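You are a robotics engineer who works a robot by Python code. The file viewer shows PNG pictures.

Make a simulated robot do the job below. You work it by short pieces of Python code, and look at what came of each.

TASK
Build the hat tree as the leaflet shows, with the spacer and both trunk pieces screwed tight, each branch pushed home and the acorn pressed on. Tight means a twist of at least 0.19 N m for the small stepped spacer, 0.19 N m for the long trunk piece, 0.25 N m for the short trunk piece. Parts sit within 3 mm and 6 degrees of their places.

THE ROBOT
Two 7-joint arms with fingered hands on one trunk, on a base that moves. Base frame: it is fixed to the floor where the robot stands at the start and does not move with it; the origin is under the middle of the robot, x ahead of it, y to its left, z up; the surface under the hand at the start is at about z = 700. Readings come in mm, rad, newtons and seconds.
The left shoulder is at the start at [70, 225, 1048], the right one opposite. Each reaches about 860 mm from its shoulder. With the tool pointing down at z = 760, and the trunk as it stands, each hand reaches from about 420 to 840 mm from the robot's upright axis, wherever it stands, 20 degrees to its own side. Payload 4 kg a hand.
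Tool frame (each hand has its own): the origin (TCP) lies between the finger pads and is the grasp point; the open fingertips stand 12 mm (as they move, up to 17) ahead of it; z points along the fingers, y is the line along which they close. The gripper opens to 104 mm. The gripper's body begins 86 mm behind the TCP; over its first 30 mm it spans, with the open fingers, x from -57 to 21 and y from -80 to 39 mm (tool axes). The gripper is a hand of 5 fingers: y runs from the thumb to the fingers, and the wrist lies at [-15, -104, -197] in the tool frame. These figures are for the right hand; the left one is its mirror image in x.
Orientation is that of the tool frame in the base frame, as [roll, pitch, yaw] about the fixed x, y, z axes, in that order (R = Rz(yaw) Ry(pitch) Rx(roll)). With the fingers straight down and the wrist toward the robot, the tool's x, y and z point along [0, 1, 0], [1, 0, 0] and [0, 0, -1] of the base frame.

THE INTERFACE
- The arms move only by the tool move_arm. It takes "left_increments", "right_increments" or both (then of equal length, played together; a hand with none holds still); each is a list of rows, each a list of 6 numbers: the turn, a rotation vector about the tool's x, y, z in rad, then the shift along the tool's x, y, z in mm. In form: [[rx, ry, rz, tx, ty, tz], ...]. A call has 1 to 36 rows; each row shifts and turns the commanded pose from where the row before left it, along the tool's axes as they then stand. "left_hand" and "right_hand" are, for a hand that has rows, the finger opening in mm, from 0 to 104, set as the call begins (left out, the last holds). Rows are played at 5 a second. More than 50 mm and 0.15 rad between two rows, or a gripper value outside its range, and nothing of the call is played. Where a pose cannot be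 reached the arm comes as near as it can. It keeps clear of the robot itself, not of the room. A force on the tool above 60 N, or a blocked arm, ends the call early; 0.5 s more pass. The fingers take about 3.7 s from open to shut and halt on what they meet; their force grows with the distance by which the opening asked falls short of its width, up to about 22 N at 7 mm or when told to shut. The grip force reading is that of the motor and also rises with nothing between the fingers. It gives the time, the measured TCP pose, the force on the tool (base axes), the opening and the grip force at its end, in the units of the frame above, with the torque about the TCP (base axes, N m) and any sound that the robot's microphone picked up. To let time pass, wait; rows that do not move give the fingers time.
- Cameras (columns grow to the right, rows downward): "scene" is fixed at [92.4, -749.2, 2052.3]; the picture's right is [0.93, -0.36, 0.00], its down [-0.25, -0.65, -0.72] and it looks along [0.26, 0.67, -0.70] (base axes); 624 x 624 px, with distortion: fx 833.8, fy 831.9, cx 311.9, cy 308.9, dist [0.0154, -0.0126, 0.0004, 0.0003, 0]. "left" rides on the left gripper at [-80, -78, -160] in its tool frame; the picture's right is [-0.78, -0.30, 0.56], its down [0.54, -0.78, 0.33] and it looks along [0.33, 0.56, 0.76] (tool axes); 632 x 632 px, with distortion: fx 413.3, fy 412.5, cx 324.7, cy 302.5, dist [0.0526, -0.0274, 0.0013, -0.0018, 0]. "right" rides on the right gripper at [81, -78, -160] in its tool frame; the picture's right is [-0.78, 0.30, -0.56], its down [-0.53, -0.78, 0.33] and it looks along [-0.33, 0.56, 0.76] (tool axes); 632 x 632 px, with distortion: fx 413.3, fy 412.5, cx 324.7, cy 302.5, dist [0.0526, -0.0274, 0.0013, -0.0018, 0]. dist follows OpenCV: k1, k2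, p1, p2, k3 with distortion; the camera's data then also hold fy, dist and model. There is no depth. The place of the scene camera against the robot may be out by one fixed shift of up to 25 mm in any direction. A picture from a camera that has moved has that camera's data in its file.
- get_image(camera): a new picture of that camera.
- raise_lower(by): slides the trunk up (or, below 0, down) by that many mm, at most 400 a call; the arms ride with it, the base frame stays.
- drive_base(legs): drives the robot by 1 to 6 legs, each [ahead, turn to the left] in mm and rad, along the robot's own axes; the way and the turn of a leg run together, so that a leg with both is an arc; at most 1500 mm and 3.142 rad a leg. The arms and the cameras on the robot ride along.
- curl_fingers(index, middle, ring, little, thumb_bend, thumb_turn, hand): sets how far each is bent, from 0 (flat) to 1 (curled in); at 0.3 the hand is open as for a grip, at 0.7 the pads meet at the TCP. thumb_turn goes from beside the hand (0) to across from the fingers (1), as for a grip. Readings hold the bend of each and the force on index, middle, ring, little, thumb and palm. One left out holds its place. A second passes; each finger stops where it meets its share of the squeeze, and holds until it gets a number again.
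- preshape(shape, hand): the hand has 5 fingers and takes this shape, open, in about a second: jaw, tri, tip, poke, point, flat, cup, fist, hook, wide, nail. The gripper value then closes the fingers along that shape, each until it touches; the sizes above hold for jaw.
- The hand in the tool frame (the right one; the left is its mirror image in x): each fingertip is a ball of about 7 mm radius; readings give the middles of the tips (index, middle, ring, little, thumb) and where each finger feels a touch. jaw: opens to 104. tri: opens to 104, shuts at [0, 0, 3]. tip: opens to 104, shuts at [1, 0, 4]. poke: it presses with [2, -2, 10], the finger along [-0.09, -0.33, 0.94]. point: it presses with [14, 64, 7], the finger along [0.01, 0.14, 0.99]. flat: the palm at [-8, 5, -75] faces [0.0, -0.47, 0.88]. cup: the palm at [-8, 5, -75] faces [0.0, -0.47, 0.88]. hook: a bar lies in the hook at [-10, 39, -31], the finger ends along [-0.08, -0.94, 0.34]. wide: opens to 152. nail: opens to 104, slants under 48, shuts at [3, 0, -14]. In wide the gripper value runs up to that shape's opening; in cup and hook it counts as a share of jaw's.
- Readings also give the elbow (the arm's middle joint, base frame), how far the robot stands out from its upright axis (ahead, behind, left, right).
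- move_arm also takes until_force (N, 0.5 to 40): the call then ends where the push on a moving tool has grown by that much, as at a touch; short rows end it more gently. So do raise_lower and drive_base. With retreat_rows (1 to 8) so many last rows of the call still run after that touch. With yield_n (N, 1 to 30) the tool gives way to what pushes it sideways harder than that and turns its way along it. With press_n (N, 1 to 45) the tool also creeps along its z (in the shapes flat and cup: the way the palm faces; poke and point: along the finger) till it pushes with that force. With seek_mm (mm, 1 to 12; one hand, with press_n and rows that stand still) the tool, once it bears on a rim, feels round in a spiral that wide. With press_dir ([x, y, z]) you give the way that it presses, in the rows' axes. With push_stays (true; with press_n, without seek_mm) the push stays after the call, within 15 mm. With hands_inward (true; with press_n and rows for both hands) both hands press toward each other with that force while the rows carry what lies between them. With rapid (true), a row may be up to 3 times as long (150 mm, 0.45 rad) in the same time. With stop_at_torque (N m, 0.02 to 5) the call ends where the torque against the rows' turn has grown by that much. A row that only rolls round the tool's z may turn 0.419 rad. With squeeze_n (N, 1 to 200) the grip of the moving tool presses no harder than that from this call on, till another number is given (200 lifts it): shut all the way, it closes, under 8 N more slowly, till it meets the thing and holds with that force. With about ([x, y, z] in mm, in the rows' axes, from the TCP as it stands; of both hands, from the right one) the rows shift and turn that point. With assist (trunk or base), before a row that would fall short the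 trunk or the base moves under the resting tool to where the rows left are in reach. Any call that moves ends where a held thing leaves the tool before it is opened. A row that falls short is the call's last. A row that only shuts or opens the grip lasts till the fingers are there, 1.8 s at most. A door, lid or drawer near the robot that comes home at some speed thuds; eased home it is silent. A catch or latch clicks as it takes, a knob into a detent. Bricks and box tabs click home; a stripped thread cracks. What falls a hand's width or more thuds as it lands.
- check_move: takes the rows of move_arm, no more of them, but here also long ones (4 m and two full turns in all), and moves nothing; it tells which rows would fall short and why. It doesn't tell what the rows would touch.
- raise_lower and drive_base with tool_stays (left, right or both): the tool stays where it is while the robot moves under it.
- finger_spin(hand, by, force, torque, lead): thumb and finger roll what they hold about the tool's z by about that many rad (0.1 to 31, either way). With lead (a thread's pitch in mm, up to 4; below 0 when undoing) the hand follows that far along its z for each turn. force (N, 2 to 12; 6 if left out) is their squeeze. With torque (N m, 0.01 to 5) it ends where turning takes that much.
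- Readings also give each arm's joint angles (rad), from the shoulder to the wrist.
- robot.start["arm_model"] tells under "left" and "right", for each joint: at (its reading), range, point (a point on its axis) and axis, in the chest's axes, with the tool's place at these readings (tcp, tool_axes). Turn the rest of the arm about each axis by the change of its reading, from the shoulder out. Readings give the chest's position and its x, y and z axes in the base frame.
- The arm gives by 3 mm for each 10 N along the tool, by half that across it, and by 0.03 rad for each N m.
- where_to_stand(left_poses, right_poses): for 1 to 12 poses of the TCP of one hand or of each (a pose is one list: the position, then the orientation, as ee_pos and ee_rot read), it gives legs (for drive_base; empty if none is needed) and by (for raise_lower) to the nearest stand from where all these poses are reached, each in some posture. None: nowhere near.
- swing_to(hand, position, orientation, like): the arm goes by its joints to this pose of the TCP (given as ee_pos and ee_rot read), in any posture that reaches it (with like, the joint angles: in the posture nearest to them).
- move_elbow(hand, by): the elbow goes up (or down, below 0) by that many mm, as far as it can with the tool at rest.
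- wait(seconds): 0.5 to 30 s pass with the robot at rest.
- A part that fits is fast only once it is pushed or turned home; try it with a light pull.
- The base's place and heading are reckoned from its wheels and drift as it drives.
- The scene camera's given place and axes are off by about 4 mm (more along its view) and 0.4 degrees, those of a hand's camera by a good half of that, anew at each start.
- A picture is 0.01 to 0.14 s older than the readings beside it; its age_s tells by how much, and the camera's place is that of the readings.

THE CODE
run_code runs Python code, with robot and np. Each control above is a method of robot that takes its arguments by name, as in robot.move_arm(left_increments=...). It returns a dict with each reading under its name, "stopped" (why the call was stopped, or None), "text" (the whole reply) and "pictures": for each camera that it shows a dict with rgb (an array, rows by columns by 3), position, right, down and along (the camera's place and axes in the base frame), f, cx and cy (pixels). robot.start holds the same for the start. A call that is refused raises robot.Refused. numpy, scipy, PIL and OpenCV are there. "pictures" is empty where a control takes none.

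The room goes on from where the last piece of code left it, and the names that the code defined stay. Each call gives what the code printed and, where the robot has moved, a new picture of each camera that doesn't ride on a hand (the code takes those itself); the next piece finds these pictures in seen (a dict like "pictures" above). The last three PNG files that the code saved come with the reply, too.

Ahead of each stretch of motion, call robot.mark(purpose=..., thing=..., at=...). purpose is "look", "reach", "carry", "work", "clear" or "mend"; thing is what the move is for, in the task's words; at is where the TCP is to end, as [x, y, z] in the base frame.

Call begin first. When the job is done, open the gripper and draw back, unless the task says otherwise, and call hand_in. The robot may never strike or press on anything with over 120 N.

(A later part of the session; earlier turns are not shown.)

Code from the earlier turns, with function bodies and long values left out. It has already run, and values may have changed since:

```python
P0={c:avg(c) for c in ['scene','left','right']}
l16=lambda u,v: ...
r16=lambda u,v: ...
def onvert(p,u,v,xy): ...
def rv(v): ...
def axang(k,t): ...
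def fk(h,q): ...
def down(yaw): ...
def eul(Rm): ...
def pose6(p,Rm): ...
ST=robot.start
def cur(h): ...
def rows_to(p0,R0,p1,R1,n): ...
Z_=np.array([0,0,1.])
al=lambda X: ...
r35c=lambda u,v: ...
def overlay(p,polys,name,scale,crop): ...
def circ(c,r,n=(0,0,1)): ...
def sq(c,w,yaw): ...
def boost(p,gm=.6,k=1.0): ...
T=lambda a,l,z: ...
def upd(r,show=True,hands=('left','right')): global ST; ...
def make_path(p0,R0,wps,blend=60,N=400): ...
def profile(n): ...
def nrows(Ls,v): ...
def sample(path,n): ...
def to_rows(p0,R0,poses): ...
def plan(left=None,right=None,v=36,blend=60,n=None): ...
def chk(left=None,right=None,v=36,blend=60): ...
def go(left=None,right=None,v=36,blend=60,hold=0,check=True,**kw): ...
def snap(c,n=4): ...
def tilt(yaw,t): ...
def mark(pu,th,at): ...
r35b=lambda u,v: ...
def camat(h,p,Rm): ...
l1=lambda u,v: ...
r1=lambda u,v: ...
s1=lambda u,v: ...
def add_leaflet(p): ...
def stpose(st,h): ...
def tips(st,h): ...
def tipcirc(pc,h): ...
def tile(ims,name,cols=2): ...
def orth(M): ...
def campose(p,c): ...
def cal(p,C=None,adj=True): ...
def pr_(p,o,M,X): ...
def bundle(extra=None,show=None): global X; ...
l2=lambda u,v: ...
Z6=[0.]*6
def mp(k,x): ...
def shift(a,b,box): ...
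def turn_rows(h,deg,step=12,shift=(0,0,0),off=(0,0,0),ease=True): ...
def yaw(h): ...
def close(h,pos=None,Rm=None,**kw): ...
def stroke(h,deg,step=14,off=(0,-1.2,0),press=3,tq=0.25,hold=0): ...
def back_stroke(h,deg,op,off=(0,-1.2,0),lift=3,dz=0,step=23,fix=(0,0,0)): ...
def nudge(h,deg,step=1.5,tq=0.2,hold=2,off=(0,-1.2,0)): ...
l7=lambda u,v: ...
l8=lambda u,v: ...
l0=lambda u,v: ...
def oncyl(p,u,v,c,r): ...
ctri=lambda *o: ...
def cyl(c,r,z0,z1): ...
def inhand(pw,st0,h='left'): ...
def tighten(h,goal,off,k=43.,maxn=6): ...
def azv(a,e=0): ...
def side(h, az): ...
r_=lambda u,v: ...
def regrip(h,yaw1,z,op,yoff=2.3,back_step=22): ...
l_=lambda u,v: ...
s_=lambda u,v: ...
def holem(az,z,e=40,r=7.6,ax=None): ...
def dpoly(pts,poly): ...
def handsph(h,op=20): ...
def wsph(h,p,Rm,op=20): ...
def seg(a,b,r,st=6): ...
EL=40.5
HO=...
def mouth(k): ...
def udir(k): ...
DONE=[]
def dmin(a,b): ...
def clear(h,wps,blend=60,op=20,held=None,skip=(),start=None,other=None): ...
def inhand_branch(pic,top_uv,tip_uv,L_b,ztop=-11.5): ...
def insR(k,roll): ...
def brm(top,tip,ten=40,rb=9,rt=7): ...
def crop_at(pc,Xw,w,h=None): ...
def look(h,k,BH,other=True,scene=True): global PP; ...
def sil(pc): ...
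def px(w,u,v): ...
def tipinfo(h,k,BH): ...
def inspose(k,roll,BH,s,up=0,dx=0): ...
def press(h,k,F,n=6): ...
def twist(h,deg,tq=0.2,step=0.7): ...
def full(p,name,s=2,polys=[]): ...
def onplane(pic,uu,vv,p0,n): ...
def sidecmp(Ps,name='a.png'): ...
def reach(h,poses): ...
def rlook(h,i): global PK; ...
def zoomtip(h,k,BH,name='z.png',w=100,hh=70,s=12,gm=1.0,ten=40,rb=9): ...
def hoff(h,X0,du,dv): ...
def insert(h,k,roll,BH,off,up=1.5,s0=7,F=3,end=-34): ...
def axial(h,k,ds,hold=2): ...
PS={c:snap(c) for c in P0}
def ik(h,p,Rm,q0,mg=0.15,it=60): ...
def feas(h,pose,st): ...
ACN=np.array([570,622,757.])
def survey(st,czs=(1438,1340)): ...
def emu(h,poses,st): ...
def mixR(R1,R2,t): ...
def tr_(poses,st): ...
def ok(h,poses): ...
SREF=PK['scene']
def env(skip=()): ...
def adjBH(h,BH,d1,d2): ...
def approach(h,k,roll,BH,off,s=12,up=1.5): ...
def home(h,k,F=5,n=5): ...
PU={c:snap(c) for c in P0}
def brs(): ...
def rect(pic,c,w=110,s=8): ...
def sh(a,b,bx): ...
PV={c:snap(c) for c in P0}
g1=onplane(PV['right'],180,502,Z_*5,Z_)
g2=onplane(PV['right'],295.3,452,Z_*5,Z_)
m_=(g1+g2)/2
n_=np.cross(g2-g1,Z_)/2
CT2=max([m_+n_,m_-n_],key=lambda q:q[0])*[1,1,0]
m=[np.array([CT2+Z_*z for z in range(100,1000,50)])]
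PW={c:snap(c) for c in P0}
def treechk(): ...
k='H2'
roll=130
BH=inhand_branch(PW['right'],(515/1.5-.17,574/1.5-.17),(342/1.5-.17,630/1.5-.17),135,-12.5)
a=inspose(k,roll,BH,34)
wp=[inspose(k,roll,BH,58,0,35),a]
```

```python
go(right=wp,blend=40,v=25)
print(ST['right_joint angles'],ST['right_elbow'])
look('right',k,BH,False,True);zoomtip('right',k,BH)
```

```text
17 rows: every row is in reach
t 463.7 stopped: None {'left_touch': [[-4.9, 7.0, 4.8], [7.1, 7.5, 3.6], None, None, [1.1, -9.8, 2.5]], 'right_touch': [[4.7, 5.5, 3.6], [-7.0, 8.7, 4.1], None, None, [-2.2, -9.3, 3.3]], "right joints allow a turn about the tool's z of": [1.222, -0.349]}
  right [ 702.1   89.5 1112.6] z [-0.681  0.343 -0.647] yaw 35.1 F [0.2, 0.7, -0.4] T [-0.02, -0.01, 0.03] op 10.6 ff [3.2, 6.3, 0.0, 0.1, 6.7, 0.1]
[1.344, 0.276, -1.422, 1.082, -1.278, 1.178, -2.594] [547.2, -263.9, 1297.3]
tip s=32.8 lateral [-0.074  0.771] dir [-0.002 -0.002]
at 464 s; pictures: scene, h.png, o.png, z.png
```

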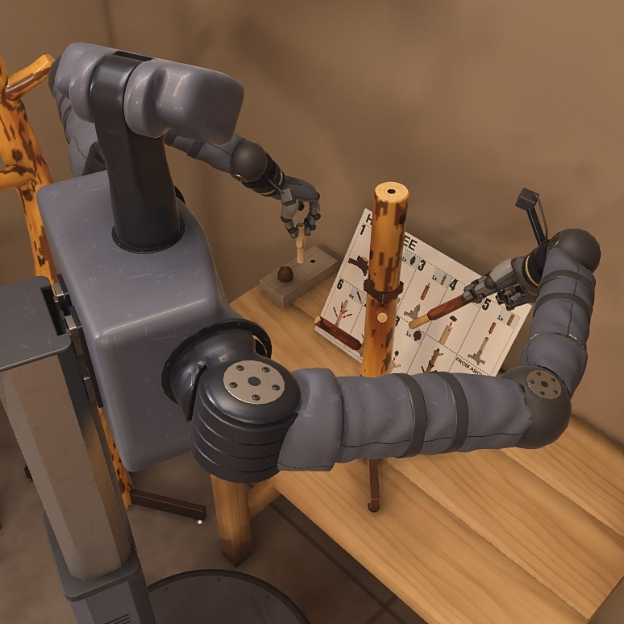

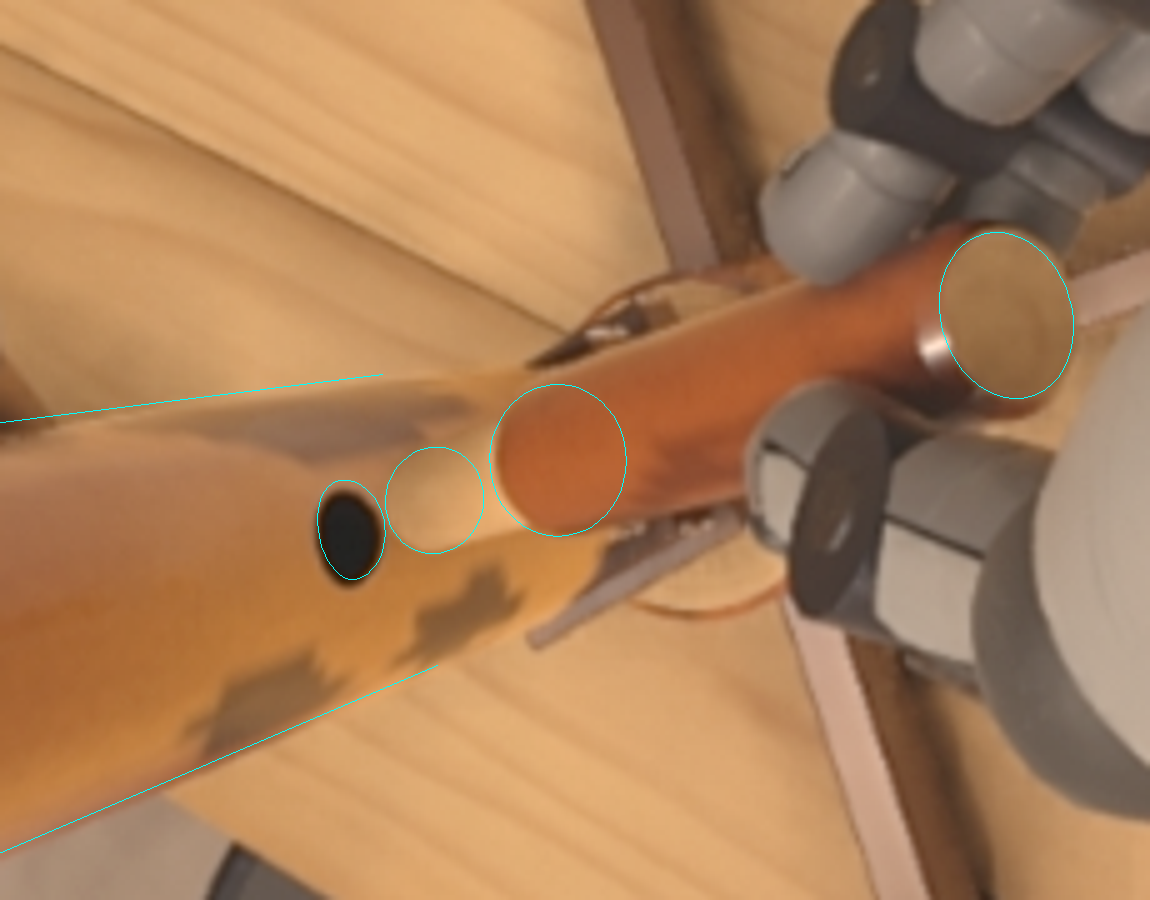

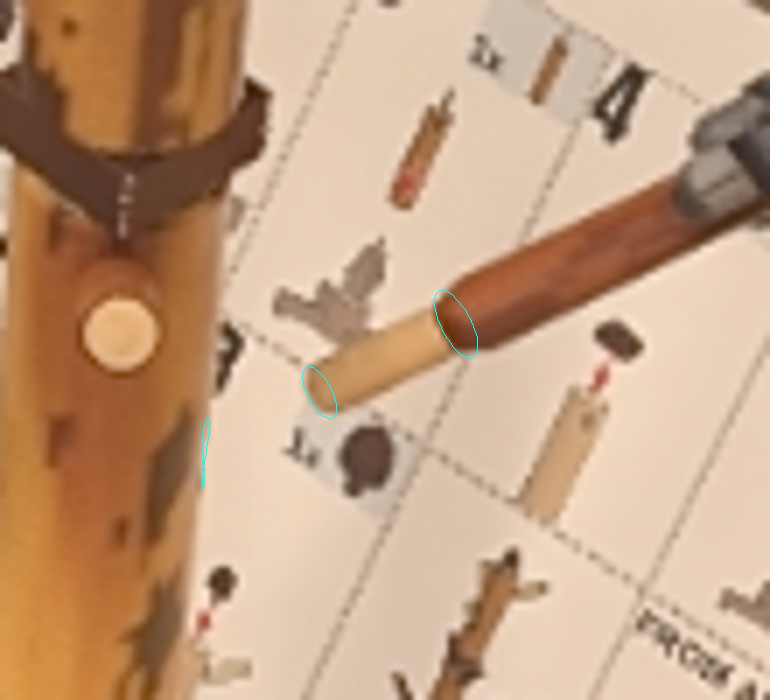

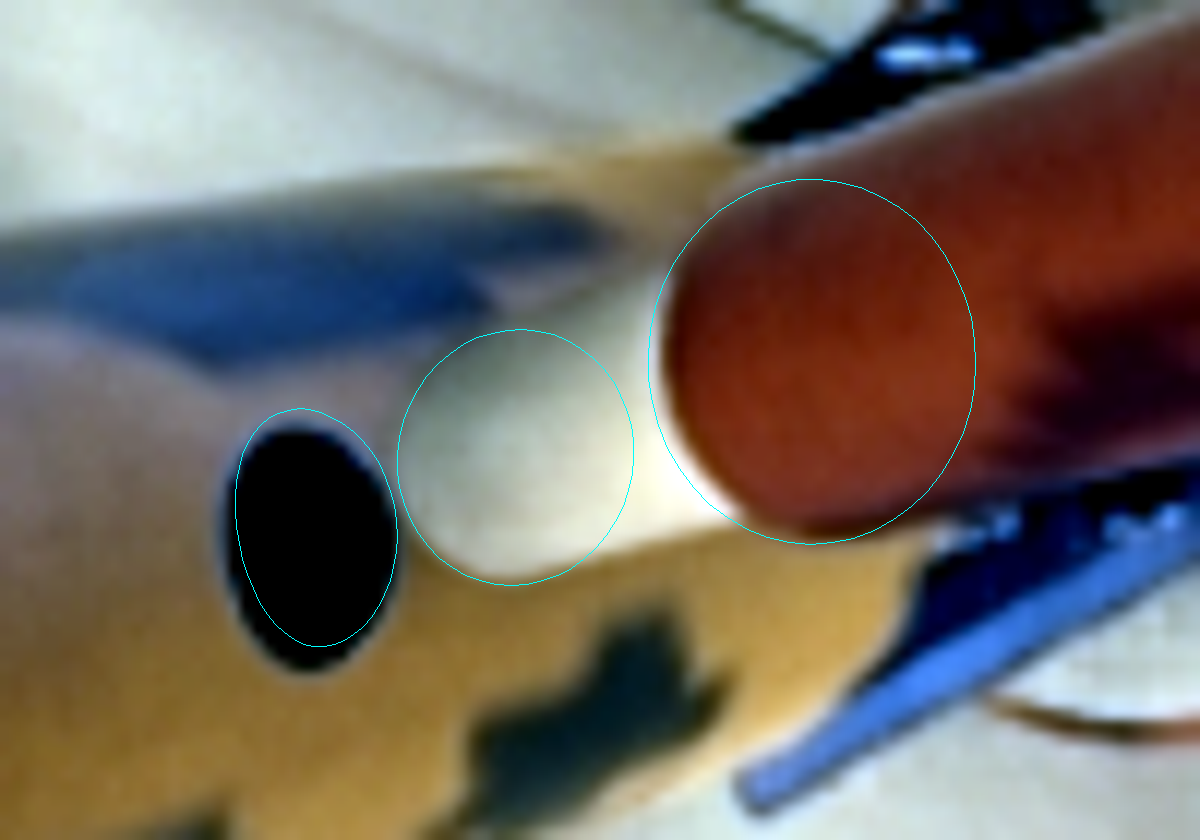

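```python
BH=adjBH('right',BH,(0,0),(-.3,-.3))
off=hoff('right',mouth(k),-.5,1.8);print(insR(k,0).T@off)
approach('right',k,roll,BH,off,13)
look('right',k,BH,False,True);zoomtip('right',k,BH)
```

```text
[1.154 0.554 0.219]
7 rows: every row is in reach
t 465.4 stopped: None {'left_touch': [[-5.1, 6.4, 3.0], [7.6, 7.1, 3.6], None, None, [1.0, -9.5, 2.1]], 'right_touch': [[3.8, 5.4, 4.1], [-6.2, 8.6, 3.1], None, None, [-1.7, -9.3, 3.2]], "right joints allow a turn about the tool's z of": [1.396, -0.349]}
  right [ 688.2   95.6 1100.6] z [-0.682  0.342 -0.647] yaw 35.0 F [-0.4, -0.1, 0.1] T [0.0, 0.0, 0.02] op 10.0 ff [2.7, 6.9, 0.0, 0.1, 7.3, 0.1]
tip s=13.5 lateral [0.474 1.753] dir [-0.003 -0.   ]
at 465 s; pictures: scene, h.png, o.png, z.png
```

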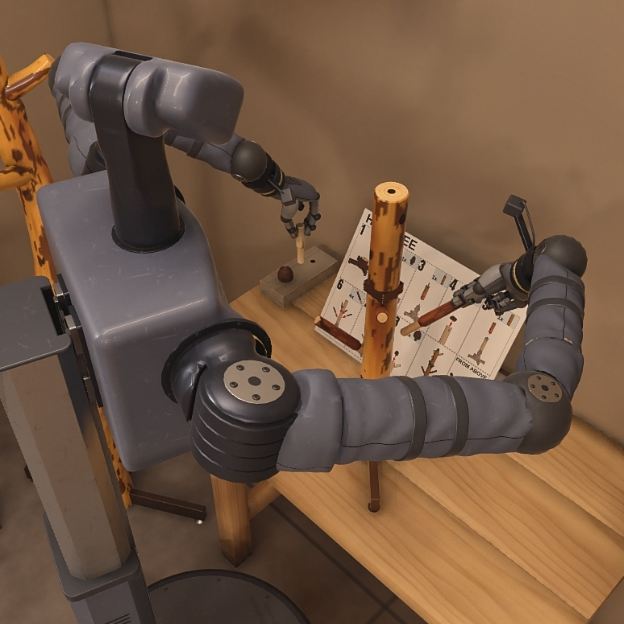

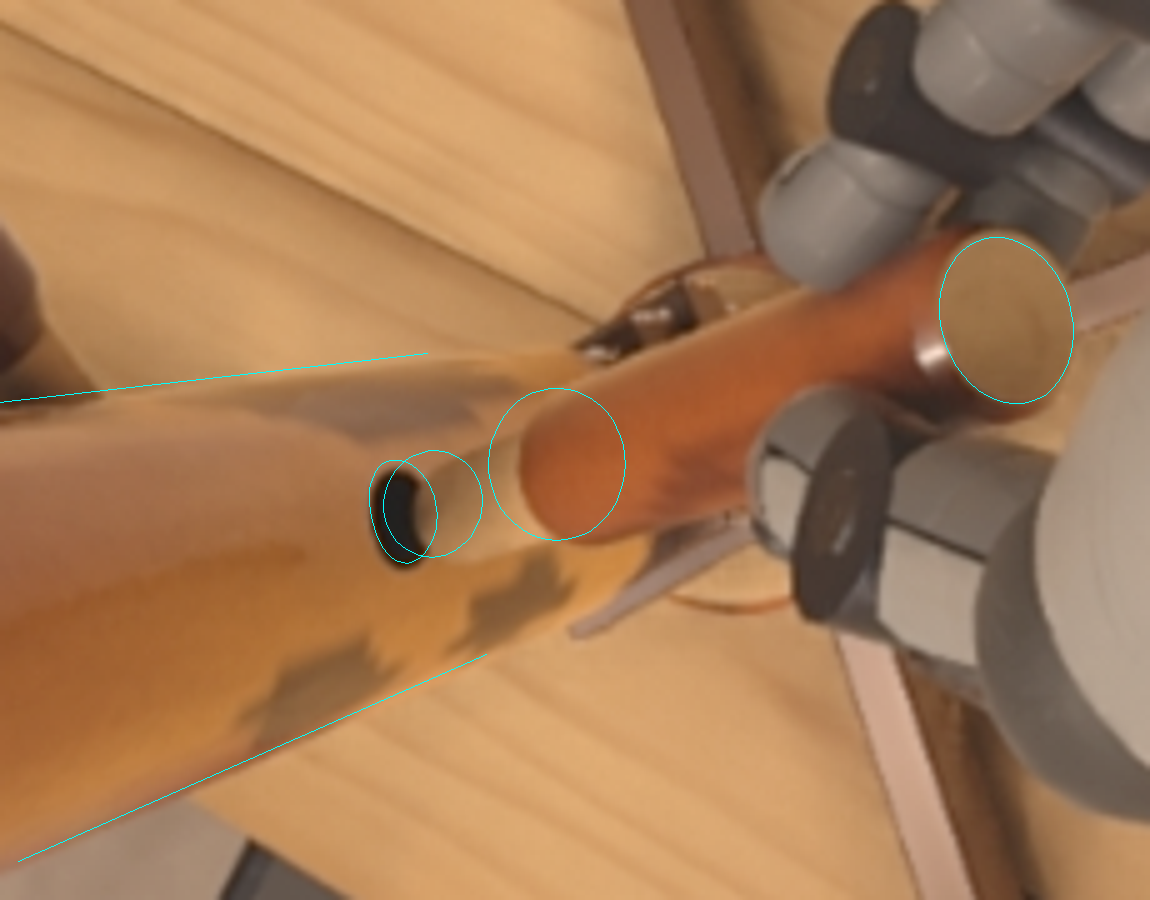

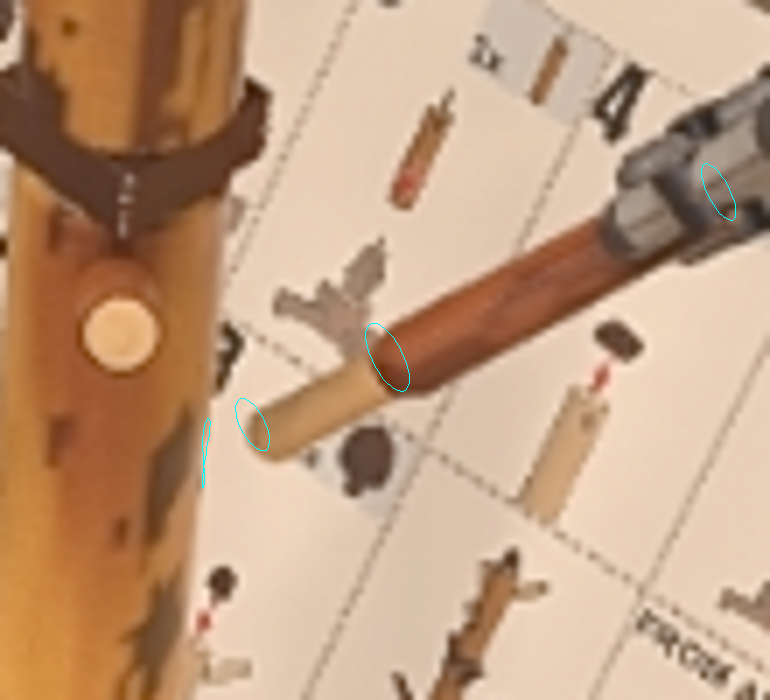

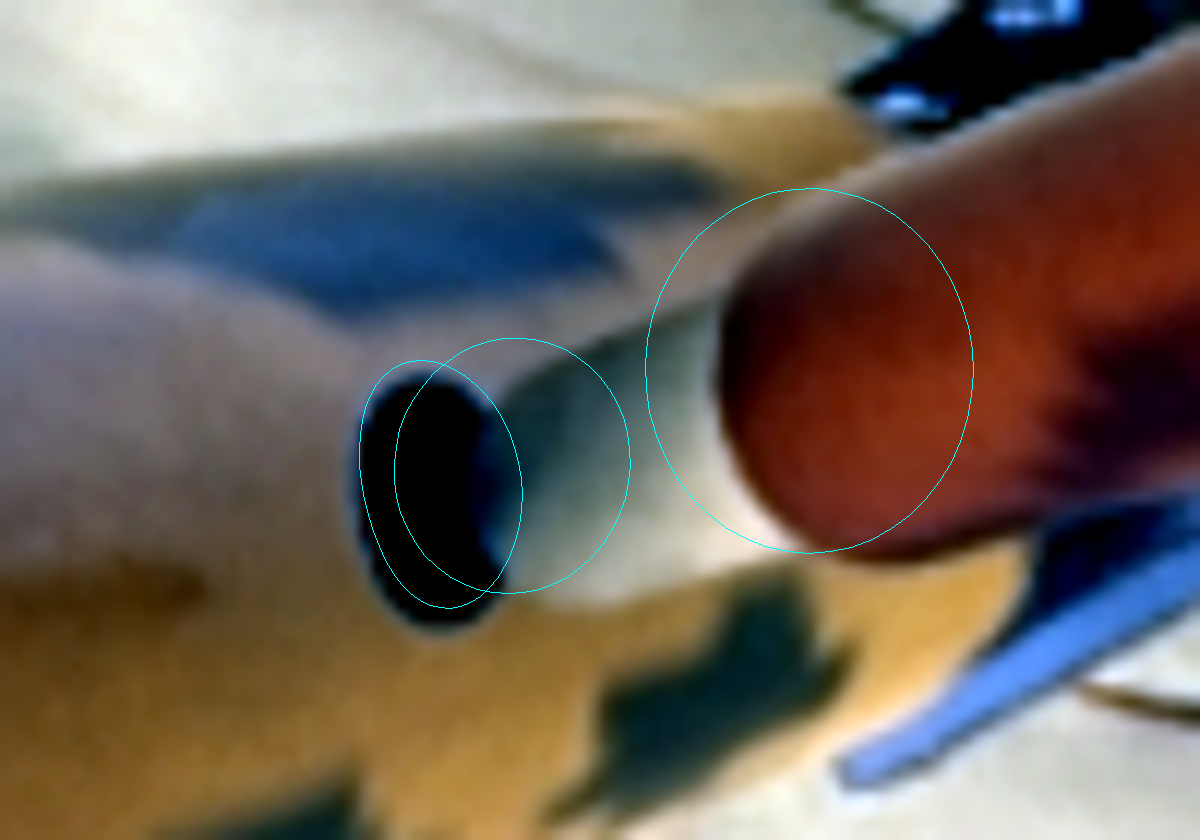

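```python
BH=adjBH('right',BH,(-.2,0),(6.2,1.2));print(BH)
look('right',k,BH,False,True);zoomtip('right',k,BH);print(ST['right_grip_force'],ST['right_fingertips'])
```

```text
(array([ -2.822,  -1.726, -12.5  ]), array([ -7.901,  -0.455, 122.398]))
tip s=13.6 lateral [ 2.41  -2.336] dir [ 0.011 -0.031]
9.3 [[8.0, 7.6, 4.5], [-8.6, 12.2, 2.8], [-25.7, -4.7, -66.1], [-36.8, -6.2, -70.7], [-1.0, -14.1, 3.3]]
at 465 s; pictures: h.png, o.png, z.png
```

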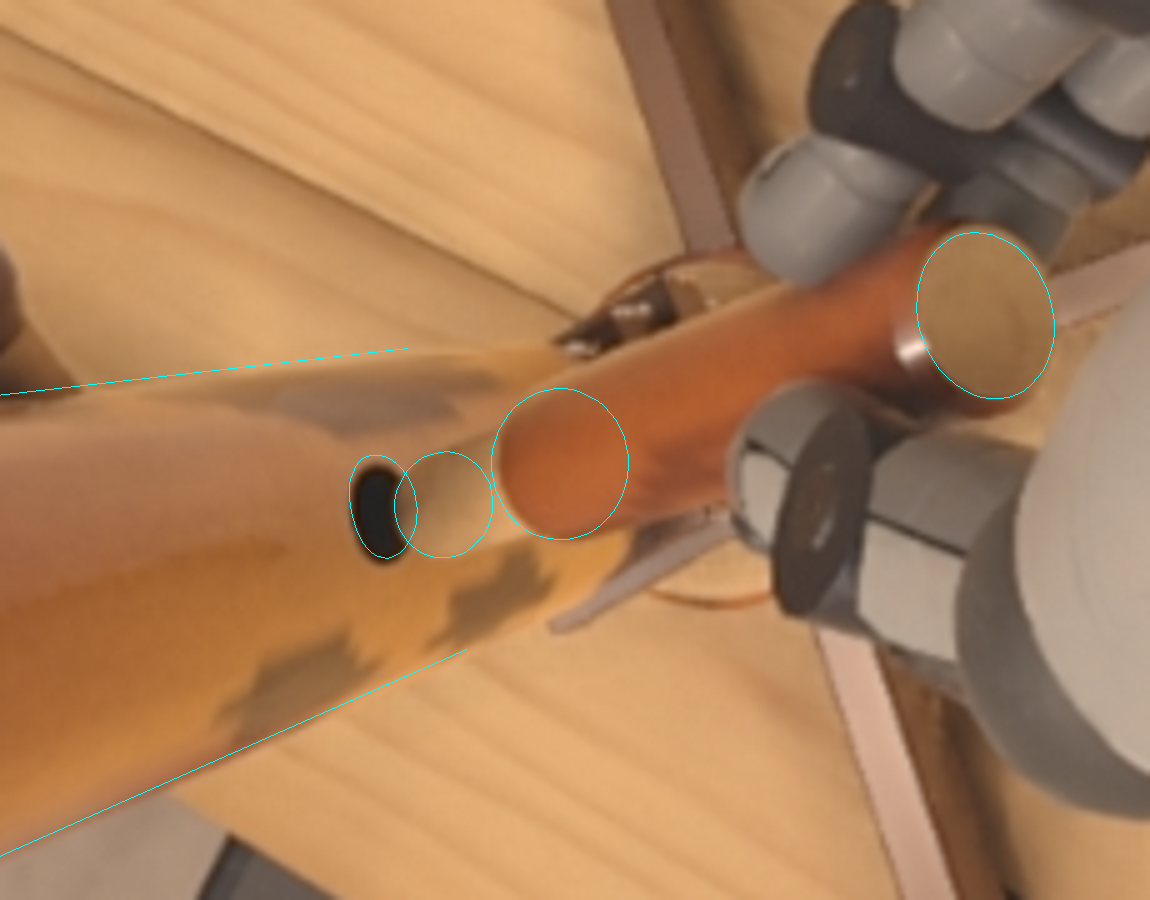

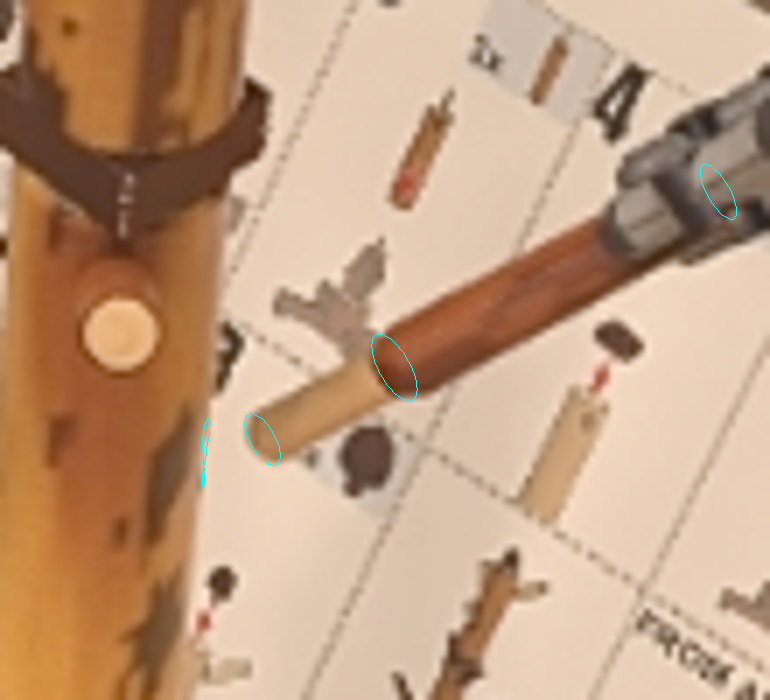

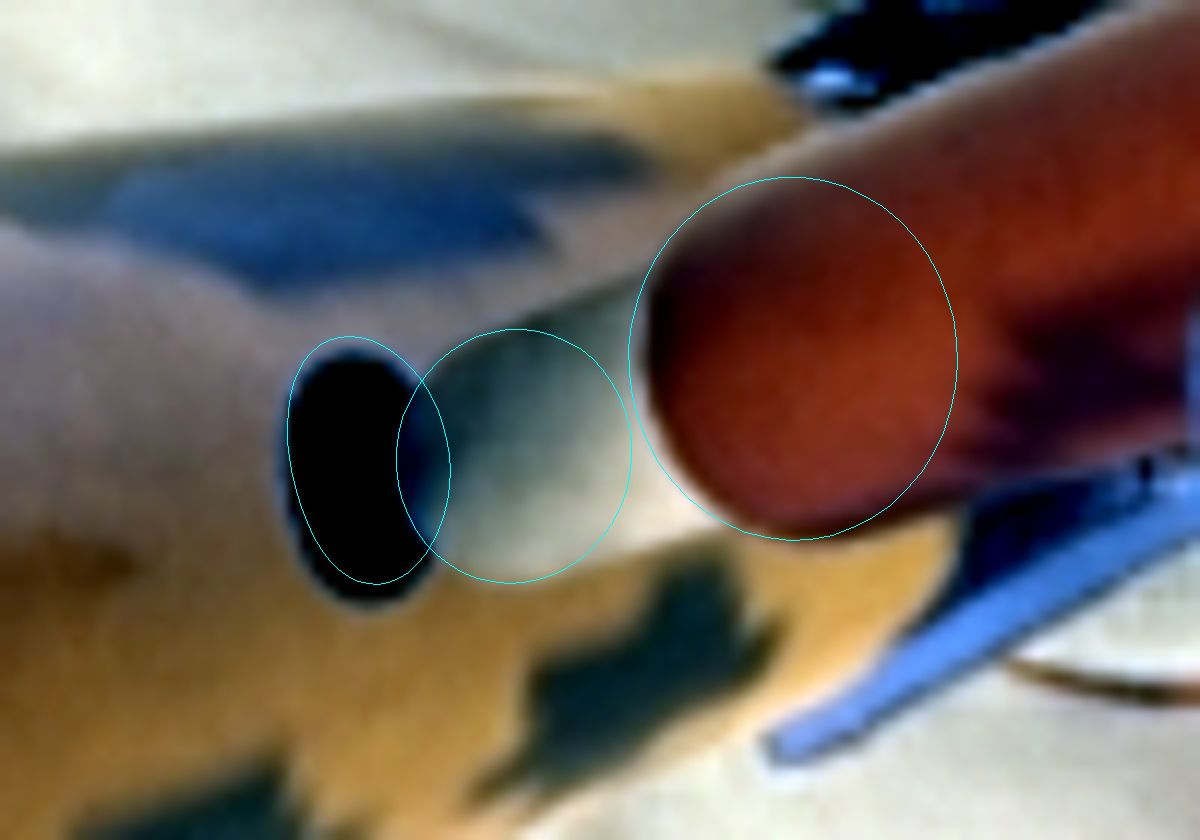

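```python
off=hoff('right',mouth(k),-.3,1.6)
a=inspose(k,roll,BH,8.5,1.5)
go(right=[(a[0]+off,a[1])],v=4)
look('right',k,BH,False,True);zoomtip('right',k,BH)
```

```text
4 rows: every row is in reach
t 466.4 stopped: None {'left_touch': [[-5.0, 7.2, 3.0], [7.4, 6.2, 3.8], None, None, [1.1, -8.7, 3.2]], 'right_touch': [[4.0, 5.2, 4.3], [-7.2, 7.9, 3.2], None, None, [-2.0, -8.2, 3.2]], "right joints allow a turn about the tool's z of": [1.396, -0.349]}
  right [ 686.4   98.3 1097.1] z [-0.695  0.352 -0.627] yaw 35.9 F [0.3, -0.9, -0.1] T [-0.01, -0.02, 0.02] op 10.0 ff [2.7, 6.9, 0.0, 0.0, 7.3, 0.0]
tip s=9.0 lateral [ 0.28  -0.078] dir [ 0.007 -0.006]
at 466 s; pictures: scene, h.png, o.png, z.png
```

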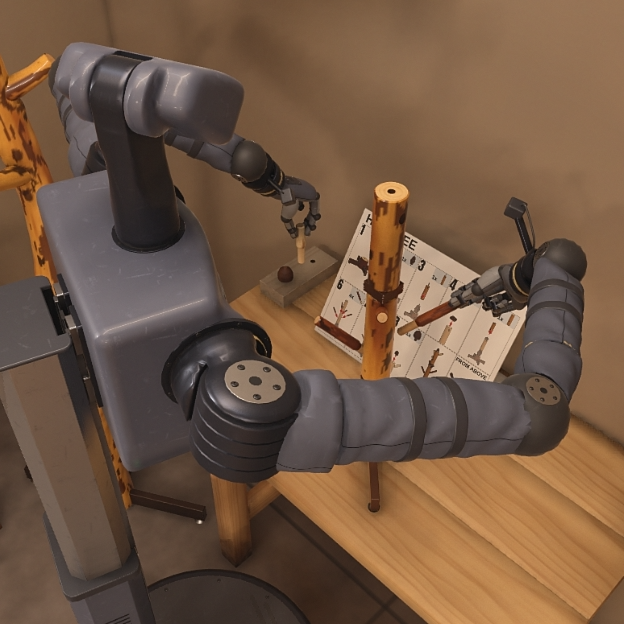

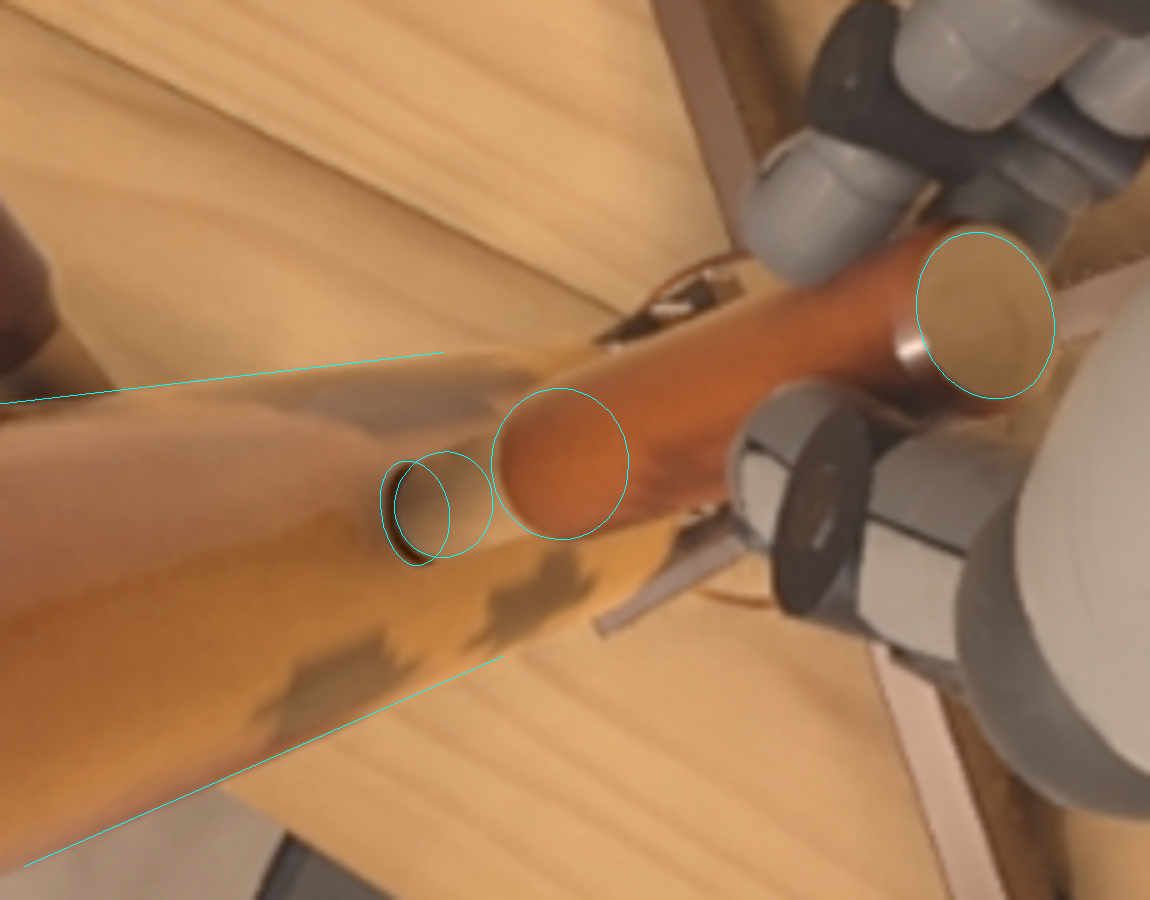

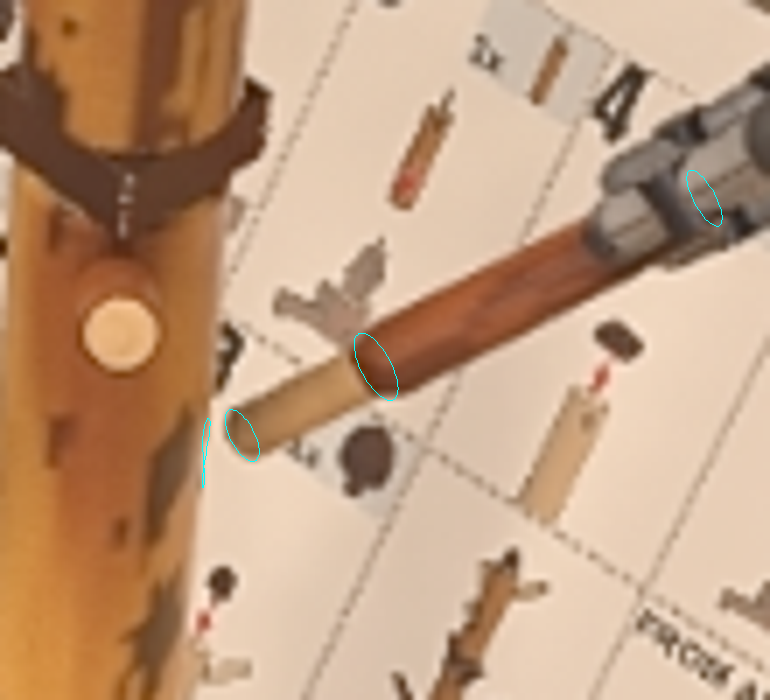

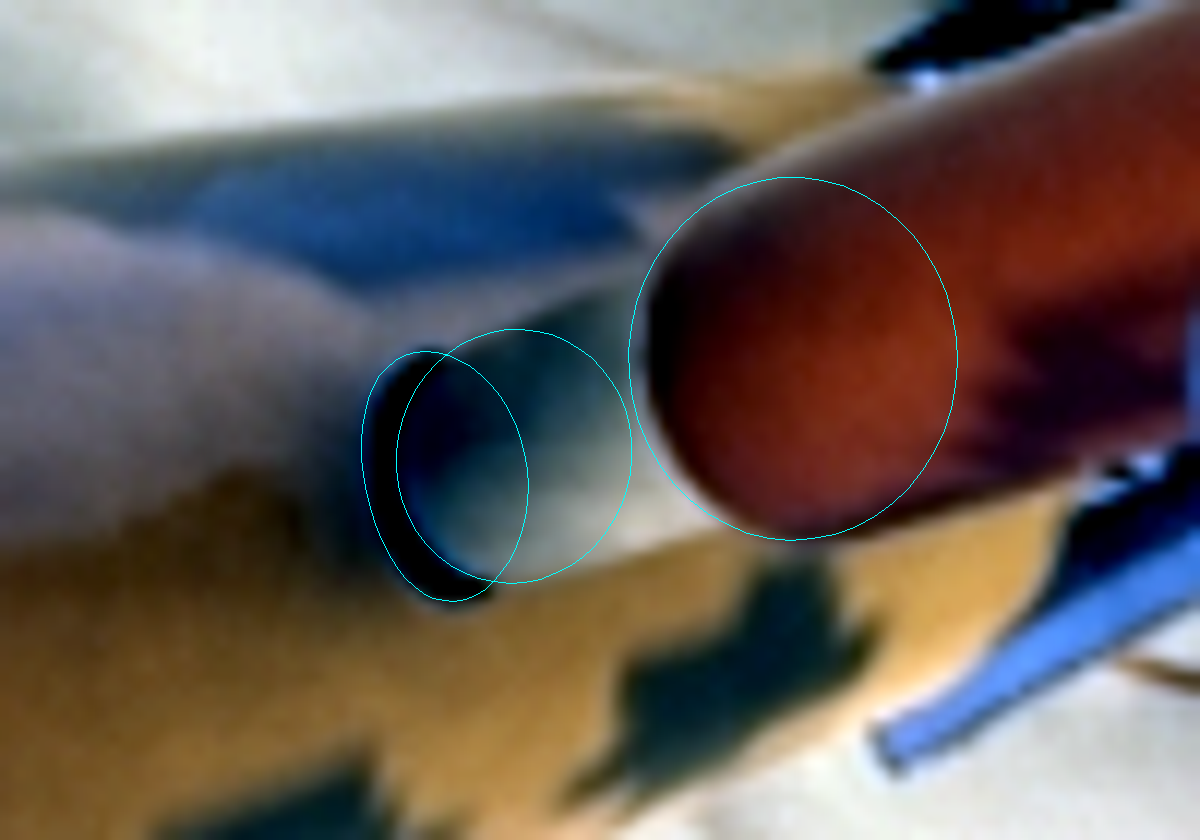

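```python
off=hoff('right',mouth(k),.3,.1)
mark('work','dark branch',inspose(k,roll,BH,-30)[0])
insert('right',k,roll,BH,off,up=1.5,s0=6)
look('right',k,BH,False,True);treechk()
```

```text
16 rows: every row is in reach
t 470.1 stopped: stopped in row 16 (right hand): the force on the tool changed by as much as was asked; the commanded pose now lies on the row's line, as far along as the tool got {'left_touch': [[-5.6, 7.1, 3.1], [7.1, 7.1, 4.3], None, None, [1.9, -8.9, 2.5]], 'right_touch': [[3.7, 4.7, 3.5], [-6.9, 8.8, 3.1], None, None, [-2.1, -8.4, 3.3]], "right joints allow a turn about the tool's z of": [1.571, -0.349], 'stopped in row 16 (right hand)': "the force on the tool changed by as much as was asked; the commanded pose now lies on the row's line, as far along as the tool got"}
  right [ 657.5  109.2 1071.7] z [-0.698  0.359 -0.62 ] yaw 35.7 F [0.4, -1.1, 0.5] T [0.01, 0.0, 0.01] op 9.9 ff [3.9, 8.8, 0.1, 0.0, 9.9, 0.1]
tip s=-30.9 lateral [2.742 1.754] F(x,y,axial) [ 0.81  -0.168  0.967]
tip s=-30.9 lateral [2.742 1.754] dir [0.003 0.004]
top [-0.07  0.09] short [-0.01  0.02] H4end [-0.18 -0.23] H1 [ 0.06 -0.03] foot [-0.07  0.02] hidden
at 470 s; pictures: scene, h.png, o.png
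```

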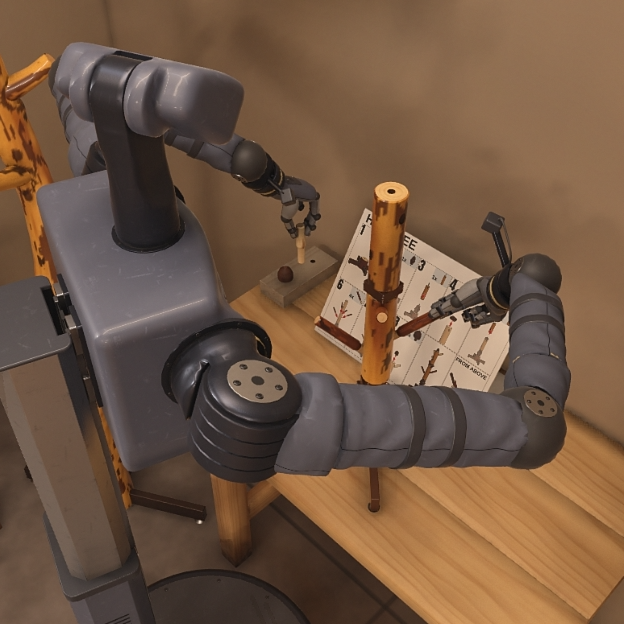

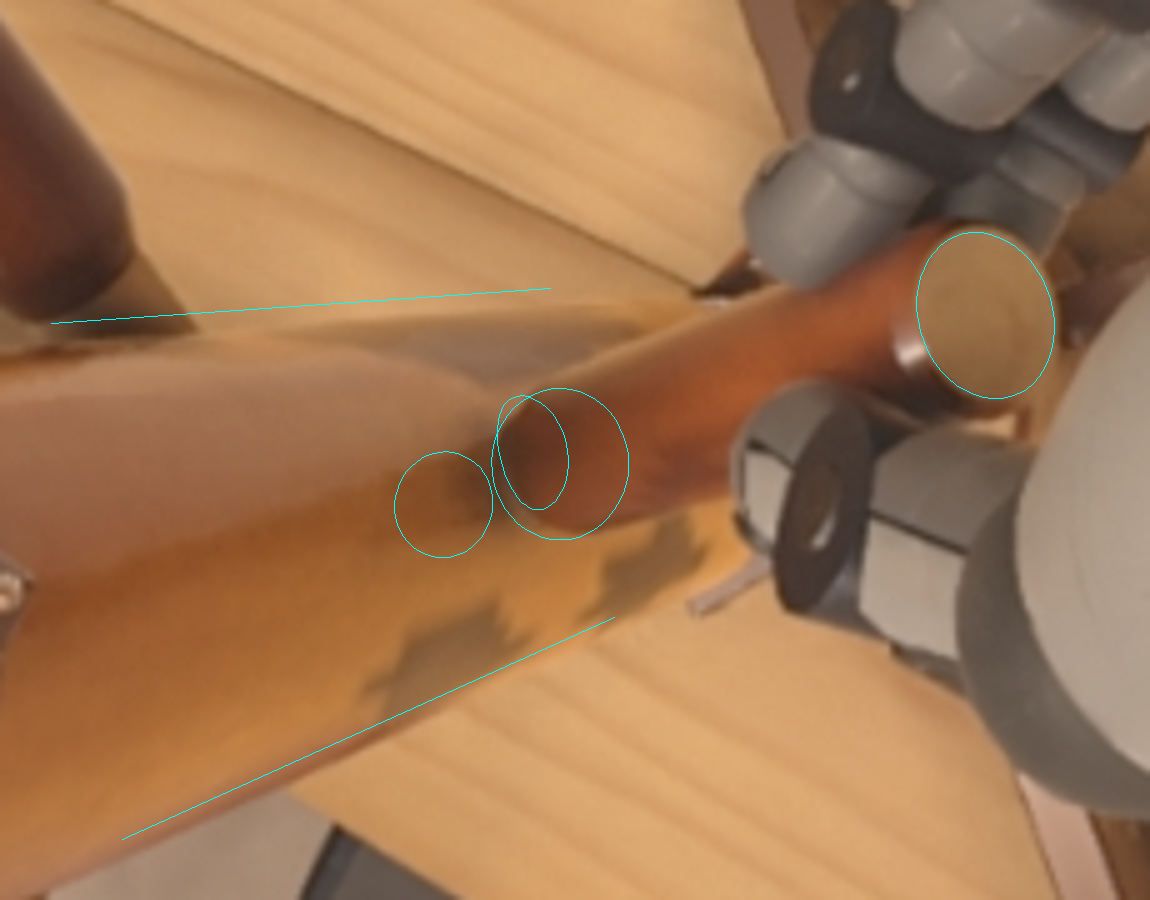

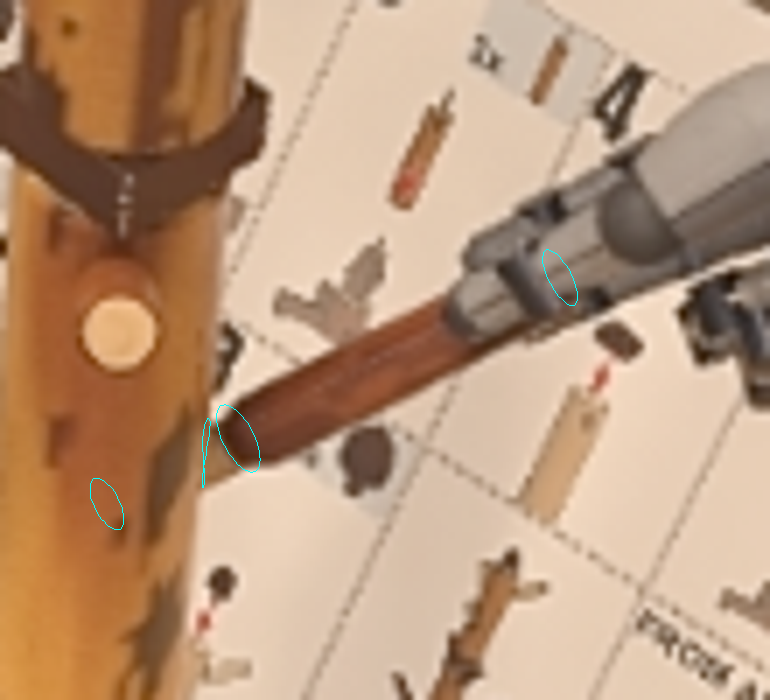

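```python
home('right',k,5.5)
RW=(np.array([660,-170,1060.]),down(0))
mark('clear','dark branch',RW[0])
upd(robot.move_arm(right_increments=[Z6],right_hand=38),hands=['right']);DONE.append('H2')
s=treechk();PX={c:snap(c) for c in P0}
overlay(boost(cal(s),.75,1.1),[],'a.png',8,(305,280,460,370));full(PX['right'],'b.png',2,brs()+[holem(*HO[kk][:2],EL,7.25) for kk in ('S2','S3')])
PP={'left':PX['left']};BL=(np.array([0.5,-.5,-12.7]),np.array([0,0,82.3]))
p,Rm=cur('left');pc=boost(cal(PP['left']),.75,1.1);cr=crop_at(pc,p+Rm@[0,0,35],150,100)
overlay(pc,brm(p+Rm@BL[0],p+Rm@BL[1]),'c.png',8,cr)
```

```text
t 471.6 stopped: None {'left_mean force': [-0.03, 0.25, -0.12], 'left_touch': [[-5.1, 6.8, 2.7], [6.0, 7.1, 4.8], None, None, [0.9, -9.6, 3.4]], 'right_mean force': [2.64, -1.71, 2.82], 'right_touch': [[3.3, 4.5, 3.4], [-6.8, 7.6, 3.1], None, None, [-1.9, -9.7, 4.1]], "right joints allow a turn about the tool's z of": [1.571, -0.349]}
  left [ 552.4  472.4 1001.6] z [ 0.004  0.002 -1.   ] yaw 14.0 F [-0.8, -0.4, -0.3] T [-0.01, 0.04, 0.0] op 10.4 ff [5.0, 8.2, 0.0, 0.0, 9.4, 0.1]
  right [ 657.4  110.4 1070.1] z [-0.695  0.363 -0.621] yaw 35.6 F [2.8, -1.8, 3.3] T [-0.02, 0.0, 0.02] op 10.8 ff [3.7, 9.3, 0.0, 0.1, 10.9, 0.0]
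tip s=-32.4 lateral [1.112 0.767] F(x,y,axial) [0.369 0.116 4.207]
axial now 4.657866918805684
t 474.0 stopped: None {'left_mean force': [0.05, -0.09, 0.03], 'left_touch': [[-5.5, 7.2, 4.9], [6.0, 6.7, 3.6], None, None, [0.9, -8.7, 2.5]], 'right_mean force': [-0.04, -0.17, 0.2], "right joints allow a turn about the tool's z of": [1.396, -0.349]}
  right [ 657.   111.5 1070.7] z [-0.698  0.36  -0.619] yaw 35.7 F [-0.4, 0.4, -0.3] T [0.01, 0.03, -0.01] op 39.2 ff [0.0, 0.0, 0.0, 0.0, 0.0, 0.0]
top [0.01 0.01] short [0.04 0.01] H4end [-0.05 -0.09] H1 [ 0.03 -0.01] foot [-0.03  0.07] hidden
at 474 s; pictures: scene, a.png, b.png, c.png
```

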